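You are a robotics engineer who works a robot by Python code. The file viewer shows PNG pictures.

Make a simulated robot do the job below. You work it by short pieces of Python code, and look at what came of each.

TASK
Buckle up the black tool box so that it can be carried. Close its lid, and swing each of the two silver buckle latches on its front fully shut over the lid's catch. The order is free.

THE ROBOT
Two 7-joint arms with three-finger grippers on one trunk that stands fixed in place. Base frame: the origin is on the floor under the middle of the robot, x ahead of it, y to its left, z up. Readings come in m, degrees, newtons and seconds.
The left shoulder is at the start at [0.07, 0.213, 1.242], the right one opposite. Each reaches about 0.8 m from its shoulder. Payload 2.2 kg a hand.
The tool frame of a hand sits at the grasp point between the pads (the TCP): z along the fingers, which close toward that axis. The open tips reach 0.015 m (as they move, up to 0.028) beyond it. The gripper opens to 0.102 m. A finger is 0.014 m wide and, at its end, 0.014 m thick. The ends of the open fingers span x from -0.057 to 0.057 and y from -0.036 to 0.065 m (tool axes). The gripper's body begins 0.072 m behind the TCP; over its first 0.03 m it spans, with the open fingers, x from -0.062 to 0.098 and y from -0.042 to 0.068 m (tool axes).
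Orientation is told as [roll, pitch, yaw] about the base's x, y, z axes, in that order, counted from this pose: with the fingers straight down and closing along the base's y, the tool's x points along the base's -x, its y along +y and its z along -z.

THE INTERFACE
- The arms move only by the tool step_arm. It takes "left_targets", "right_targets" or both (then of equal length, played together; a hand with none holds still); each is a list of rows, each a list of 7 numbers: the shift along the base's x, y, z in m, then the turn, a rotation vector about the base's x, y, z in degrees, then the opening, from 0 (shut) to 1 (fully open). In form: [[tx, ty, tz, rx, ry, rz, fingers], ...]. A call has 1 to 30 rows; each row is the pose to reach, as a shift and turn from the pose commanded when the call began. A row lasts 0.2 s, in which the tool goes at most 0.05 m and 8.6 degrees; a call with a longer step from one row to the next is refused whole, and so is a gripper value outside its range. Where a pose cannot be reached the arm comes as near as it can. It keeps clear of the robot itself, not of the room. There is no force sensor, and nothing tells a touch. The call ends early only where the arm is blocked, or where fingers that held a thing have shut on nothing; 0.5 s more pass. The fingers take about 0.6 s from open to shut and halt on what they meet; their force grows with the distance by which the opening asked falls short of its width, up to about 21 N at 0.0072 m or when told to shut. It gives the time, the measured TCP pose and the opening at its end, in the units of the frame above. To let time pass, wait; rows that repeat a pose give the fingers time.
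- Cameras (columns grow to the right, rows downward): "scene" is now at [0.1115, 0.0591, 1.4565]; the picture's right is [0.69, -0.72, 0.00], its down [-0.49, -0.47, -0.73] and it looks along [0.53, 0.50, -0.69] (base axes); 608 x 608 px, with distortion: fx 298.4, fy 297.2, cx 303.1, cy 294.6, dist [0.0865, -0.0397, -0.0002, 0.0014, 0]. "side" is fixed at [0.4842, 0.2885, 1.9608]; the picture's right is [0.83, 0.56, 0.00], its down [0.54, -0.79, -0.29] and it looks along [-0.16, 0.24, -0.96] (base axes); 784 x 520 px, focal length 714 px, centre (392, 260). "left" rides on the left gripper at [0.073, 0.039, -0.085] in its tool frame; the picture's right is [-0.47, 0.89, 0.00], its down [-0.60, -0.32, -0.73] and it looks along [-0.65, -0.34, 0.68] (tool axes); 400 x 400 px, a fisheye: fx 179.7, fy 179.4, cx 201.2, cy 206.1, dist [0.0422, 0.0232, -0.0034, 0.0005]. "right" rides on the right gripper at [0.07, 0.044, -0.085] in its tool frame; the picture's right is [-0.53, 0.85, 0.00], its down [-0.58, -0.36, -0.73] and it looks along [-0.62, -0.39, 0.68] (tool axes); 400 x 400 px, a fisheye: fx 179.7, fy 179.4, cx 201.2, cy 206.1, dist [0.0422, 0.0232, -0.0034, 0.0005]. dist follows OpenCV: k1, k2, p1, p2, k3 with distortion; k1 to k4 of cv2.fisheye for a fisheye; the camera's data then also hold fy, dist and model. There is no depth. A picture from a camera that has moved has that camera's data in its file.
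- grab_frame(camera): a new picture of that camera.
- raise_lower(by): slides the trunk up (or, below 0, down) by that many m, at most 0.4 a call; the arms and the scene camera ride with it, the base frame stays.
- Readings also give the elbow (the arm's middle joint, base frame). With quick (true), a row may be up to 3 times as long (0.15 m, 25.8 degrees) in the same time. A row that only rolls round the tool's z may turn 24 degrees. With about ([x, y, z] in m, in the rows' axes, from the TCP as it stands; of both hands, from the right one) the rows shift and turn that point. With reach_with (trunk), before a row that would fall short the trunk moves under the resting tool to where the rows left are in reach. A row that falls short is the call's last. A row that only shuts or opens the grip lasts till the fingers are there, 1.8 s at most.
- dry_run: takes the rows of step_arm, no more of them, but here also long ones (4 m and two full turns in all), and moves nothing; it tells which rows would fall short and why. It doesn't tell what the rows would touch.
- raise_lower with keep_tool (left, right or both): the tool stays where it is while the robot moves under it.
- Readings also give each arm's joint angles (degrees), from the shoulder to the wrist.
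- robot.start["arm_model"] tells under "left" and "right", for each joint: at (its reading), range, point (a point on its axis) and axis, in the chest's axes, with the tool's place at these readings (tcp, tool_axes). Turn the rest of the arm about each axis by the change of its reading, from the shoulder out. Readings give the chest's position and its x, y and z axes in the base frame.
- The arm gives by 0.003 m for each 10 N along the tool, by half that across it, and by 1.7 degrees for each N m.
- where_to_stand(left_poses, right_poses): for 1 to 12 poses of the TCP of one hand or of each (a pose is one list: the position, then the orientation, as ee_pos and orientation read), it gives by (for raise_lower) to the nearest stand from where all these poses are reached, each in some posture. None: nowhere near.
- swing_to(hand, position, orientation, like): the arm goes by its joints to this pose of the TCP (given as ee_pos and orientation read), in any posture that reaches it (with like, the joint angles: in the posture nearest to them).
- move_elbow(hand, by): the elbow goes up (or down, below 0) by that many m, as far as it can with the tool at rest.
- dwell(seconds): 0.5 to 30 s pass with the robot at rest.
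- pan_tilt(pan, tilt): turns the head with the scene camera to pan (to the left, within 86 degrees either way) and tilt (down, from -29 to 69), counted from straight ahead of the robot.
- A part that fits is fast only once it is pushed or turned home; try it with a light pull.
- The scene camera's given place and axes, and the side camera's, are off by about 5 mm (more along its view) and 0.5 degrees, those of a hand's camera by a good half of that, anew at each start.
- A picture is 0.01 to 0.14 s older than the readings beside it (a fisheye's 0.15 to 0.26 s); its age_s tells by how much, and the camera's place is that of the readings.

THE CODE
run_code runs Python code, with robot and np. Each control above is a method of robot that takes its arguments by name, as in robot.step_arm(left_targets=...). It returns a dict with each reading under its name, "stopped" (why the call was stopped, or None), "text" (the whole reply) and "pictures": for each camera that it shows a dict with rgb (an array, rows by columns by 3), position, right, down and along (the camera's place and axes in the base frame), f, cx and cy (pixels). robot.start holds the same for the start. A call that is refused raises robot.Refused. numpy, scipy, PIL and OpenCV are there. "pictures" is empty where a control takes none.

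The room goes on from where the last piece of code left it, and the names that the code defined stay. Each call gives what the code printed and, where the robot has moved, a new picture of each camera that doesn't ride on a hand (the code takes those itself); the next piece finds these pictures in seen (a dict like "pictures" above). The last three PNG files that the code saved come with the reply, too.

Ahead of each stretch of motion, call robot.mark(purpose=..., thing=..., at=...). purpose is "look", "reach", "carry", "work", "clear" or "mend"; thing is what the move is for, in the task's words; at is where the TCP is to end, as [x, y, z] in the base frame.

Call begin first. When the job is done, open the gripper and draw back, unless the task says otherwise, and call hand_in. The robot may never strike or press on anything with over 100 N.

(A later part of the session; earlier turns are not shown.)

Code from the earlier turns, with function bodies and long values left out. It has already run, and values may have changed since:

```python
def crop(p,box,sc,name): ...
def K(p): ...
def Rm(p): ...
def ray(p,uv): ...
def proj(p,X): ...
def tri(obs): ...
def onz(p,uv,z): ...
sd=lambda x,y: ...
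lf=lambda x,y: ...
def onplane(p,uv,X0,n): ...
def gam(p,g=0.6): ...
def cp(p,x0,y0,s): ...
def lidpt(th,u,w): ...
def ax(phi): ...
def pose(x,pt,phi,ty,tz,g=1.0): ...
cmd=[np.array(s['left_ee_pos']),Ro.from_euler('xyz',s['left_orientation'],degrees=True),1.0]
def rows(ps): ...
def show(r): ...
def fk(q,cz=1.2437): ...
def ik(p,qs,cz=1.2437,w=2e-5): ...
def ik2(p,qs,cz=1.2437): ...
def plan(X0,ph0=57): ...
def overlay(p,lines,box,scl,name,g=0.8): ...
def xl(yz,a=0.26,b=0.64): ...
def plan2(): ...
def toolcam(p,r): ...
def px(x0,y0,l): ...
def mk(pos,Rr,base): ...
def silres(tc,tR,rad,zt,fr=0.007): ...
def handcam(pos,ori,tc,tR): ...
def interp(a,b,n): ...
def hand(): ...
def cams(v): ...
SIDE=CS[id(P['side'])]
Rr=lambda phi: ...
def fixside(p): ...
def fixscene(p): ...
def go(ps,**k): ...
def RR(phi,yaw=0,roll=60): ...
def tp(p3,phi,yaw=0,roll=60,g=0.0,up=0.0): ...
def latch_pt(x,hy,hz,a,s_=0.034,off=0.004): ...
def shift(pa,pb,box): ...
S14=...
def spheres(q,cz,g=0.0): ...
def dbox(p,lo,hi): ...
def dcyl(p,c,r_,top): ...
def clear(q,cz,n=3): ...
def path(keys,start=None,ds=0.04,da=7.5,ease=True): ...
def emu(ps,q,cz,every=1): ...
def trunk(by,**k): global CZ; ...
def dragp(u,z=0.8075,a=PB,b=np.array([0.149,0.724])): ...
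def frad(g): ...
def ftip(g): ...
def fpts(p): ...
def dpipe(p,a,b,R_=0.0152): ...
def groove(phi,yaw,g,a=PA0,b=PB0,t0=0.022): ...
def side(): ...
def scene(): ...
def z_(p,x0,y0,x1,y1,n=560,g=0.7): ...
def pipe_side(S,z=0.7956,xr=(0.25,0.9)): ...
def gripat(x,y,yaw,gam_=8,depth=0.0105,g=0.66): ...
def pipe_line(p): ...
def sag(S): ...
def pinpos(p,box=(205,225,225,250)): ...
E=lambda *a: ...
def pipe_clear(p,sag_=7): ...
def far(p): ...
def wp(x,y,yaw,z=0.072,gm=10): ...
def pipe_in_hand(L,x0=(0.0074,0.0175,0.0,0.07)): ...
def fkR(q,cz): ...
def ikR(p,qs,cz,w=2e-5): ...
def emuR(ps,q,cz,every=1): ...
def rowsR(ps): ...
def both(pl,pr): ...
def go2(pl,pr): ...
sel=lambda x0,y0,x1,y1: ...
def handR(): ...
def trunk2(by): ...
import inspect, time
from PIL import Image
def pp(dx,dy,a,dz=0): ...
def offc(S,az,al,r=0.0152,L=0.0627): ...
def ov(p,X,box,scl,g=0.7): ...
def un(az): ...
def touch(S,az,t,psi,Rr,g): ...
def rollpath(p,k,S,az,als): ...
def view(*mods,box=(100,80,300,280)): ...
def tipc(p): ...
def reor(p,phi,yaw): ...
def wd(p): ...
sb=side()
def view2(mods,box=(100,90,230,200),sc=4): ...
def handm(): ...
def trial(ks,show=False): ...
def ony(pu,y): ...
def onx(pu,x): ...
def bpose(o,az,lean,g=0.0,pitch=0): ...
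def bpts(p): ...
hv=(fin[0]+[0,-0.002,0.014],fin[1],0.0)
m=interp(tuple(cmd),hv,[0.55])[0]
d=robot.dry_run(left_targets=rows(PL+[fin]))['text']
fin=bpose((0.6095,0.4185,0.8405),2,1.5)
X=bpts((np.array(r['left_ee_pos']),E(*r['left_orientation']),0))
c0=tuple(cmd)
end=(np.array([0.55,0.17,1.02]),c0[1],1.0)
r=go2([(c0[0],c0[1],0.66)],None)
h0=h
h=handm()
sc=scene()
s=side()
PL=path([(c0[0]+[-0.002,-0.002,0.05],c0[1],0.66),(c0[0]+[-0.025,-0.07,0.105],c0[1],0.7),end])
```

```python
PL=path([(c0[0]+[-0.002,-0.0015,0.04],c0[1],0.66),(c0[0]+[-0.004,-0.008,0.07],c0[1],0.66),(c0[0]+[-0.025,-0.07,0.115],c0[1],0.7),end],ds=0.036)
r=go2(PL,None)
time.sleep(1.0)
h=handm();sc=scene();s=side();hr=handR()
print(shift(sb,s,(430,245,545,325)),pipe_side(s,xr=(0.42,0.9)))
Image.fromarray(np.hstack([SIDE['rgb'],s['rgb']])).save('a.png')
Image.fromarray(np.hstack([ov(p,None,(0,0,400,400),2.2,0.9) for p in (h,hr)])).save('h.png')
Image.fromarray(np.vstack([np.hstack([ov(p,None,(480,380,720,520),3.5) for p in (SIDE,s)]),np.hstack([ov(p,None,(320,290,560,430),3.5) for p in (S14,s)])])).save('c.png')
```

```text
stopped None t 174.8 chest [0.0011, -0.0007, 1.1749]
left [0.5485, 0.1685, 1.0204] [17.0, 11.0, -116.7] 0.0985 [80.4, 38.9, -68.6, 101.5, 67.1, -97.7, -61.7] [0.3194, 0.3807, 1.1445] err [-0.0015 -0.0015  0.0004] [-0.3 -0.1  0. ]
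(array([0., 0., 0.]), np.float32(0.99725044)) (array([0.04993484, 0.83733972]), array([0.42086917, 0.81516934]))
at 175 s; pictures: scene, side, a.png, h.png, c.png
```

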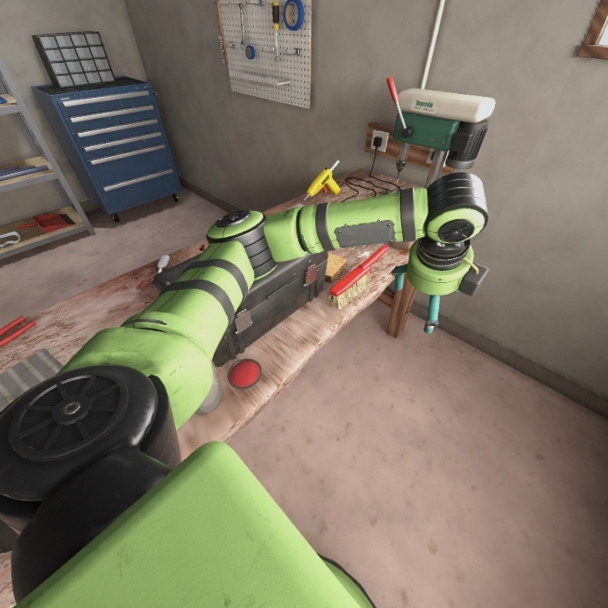

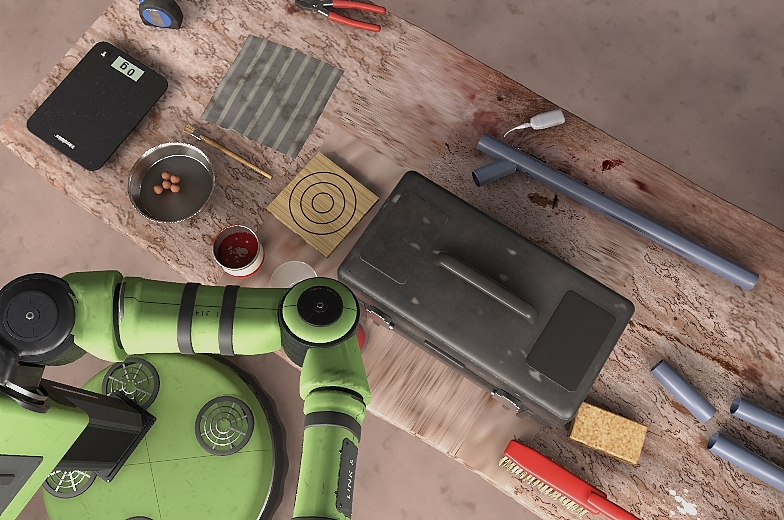

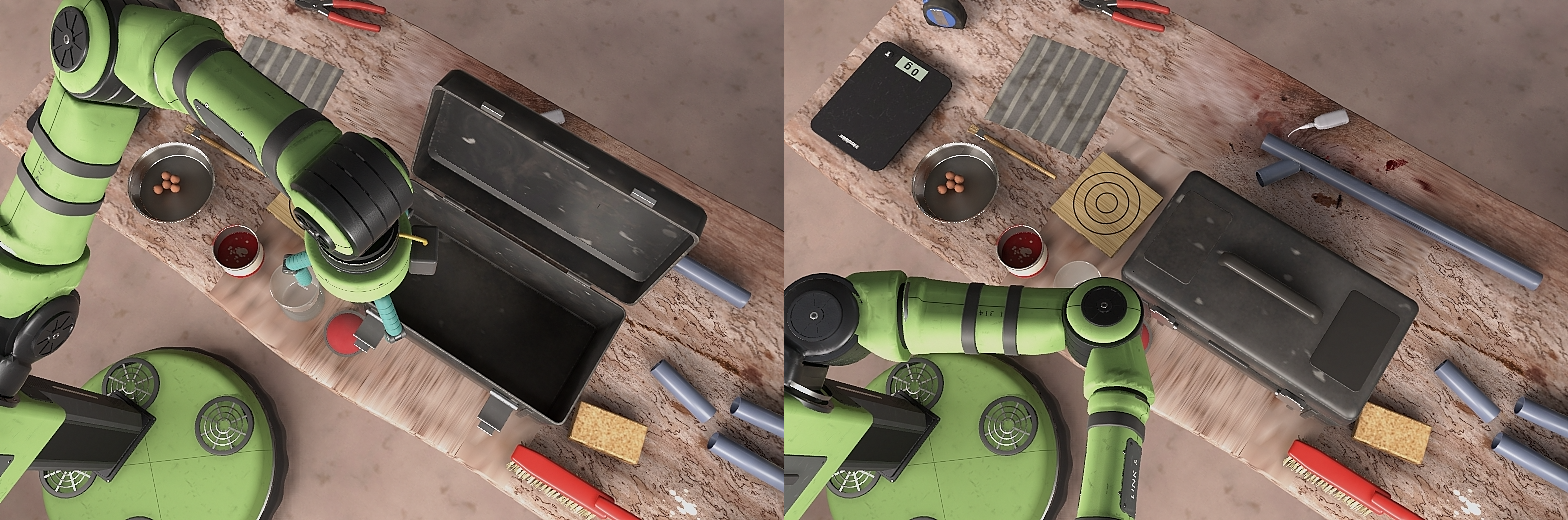

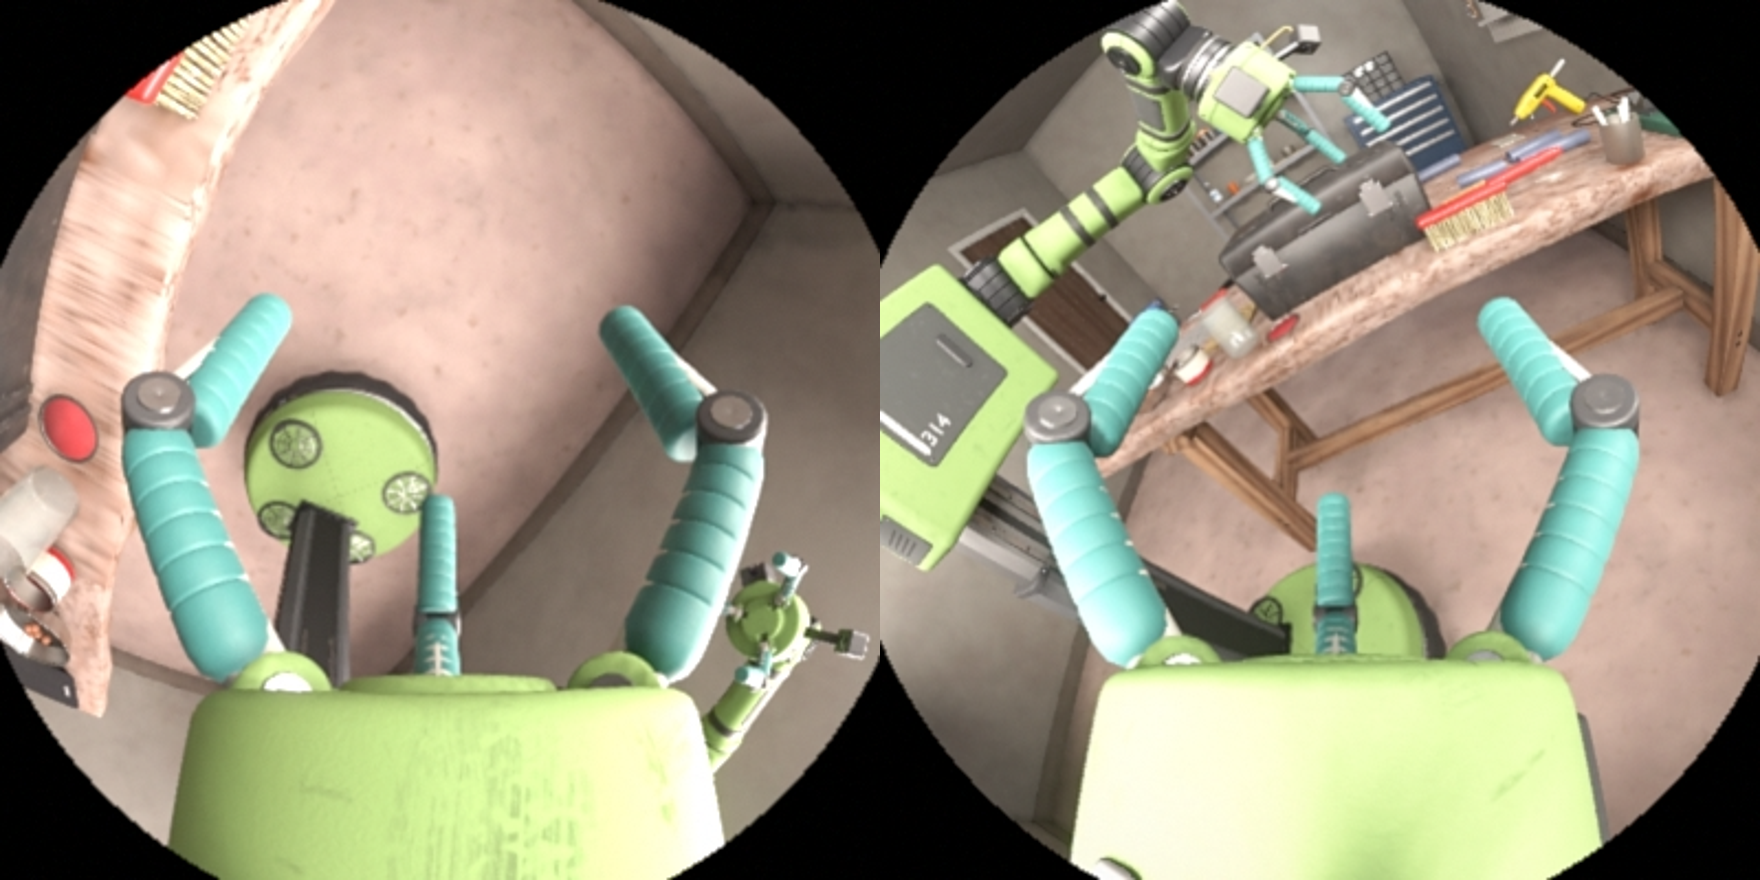

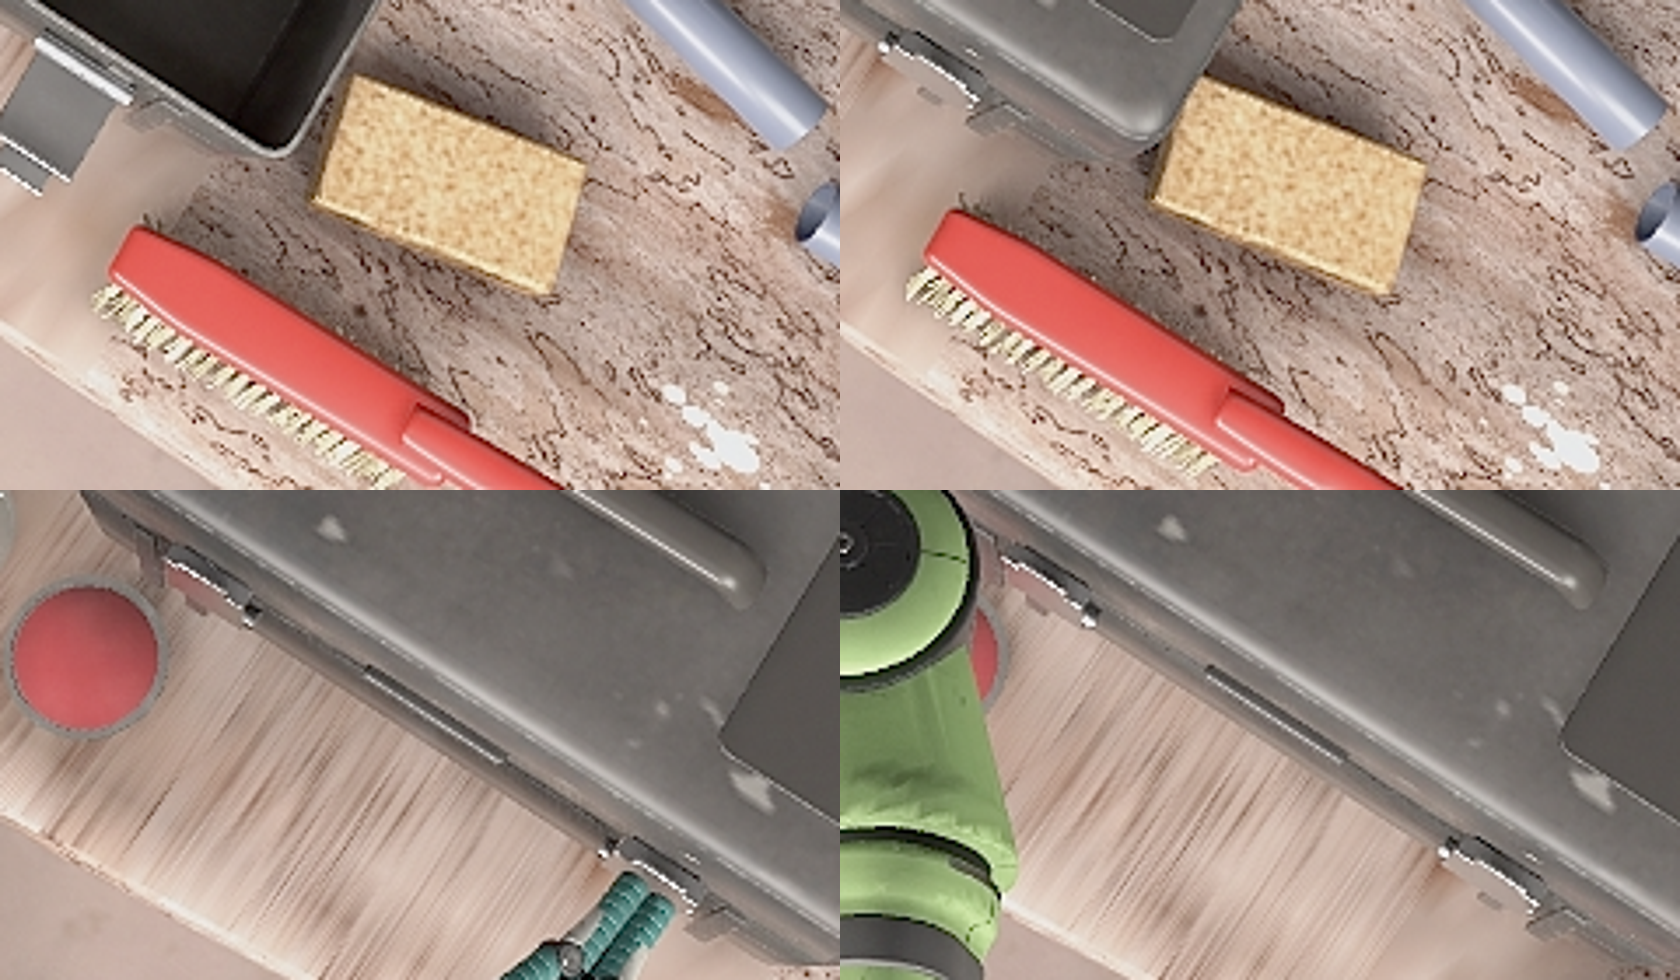

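```python
Image.fromarray(np.hstack([ov(sc,None,(205,235,345,375),6,0.6),ov(hr,None,(140,55,270,185),6.4616,0.8)[:840]])).save('c.png')
print('brush moved',(onz(s,(480+(940-840)/3.5,380+232/3.5),0.84)-onz(SIDE,(480+124/3.5,380+248/3.5),0.84)).round(4))
c=pipe_side(s,xr=(0.42,0.9))[0];print('pipe ends off by',np.polyval(c,0.2998)-0.846,np.polyval(c,0.8165)-0.8417)
```

```text
brush moved [-0.012   0.0001  0.    ]
pipe ends off by 0.006310189971725055 0.03641152403504855
at 175 s; pictures: c.png
```

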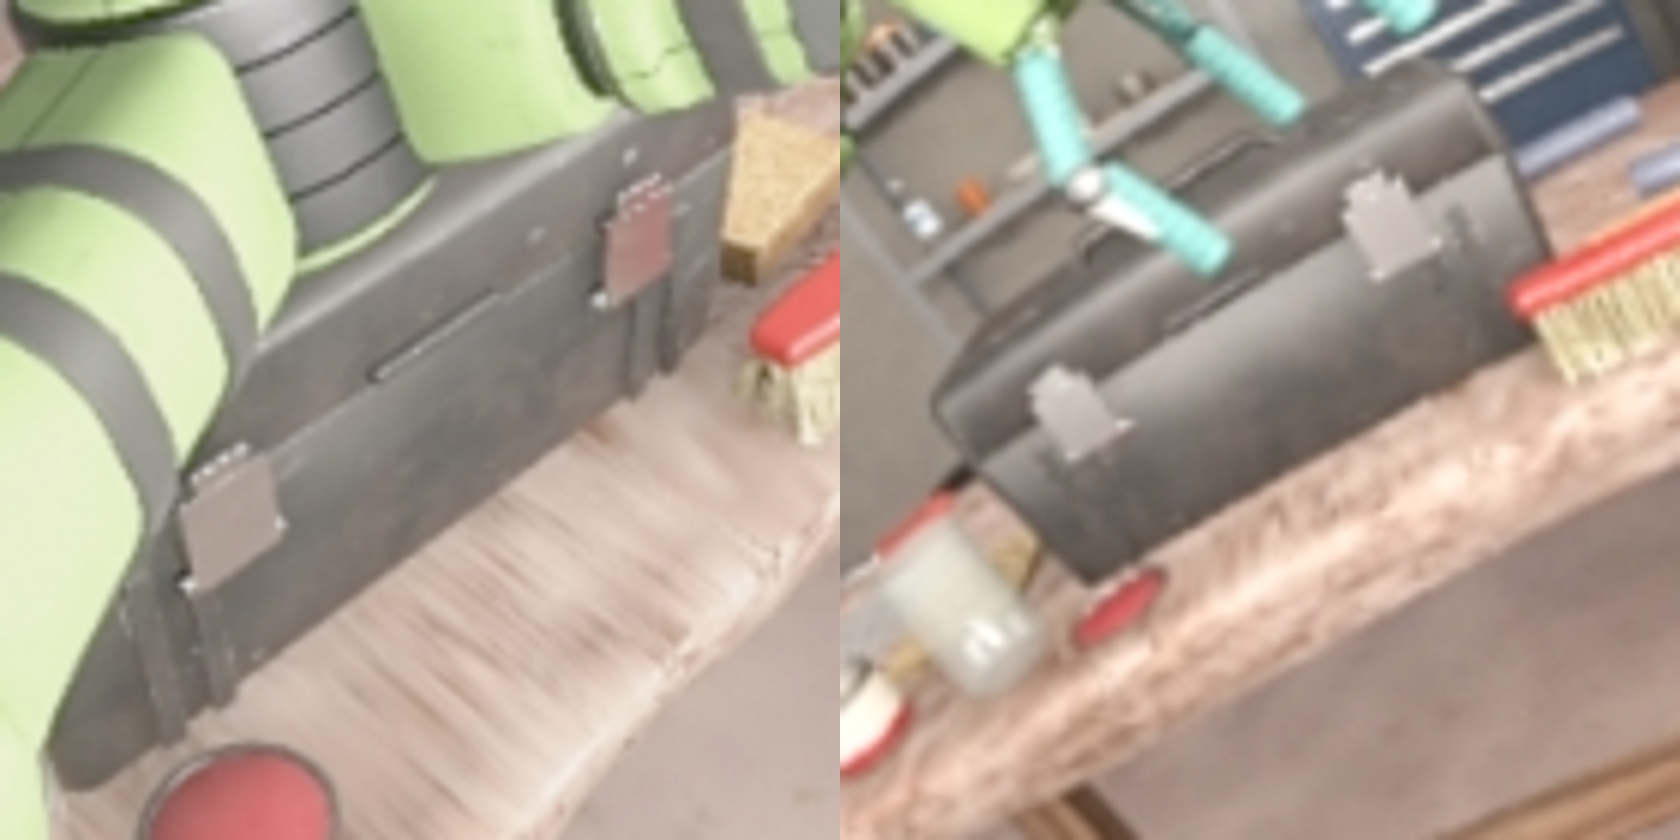

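Request:
hand_in()

```text
Handed in.
```

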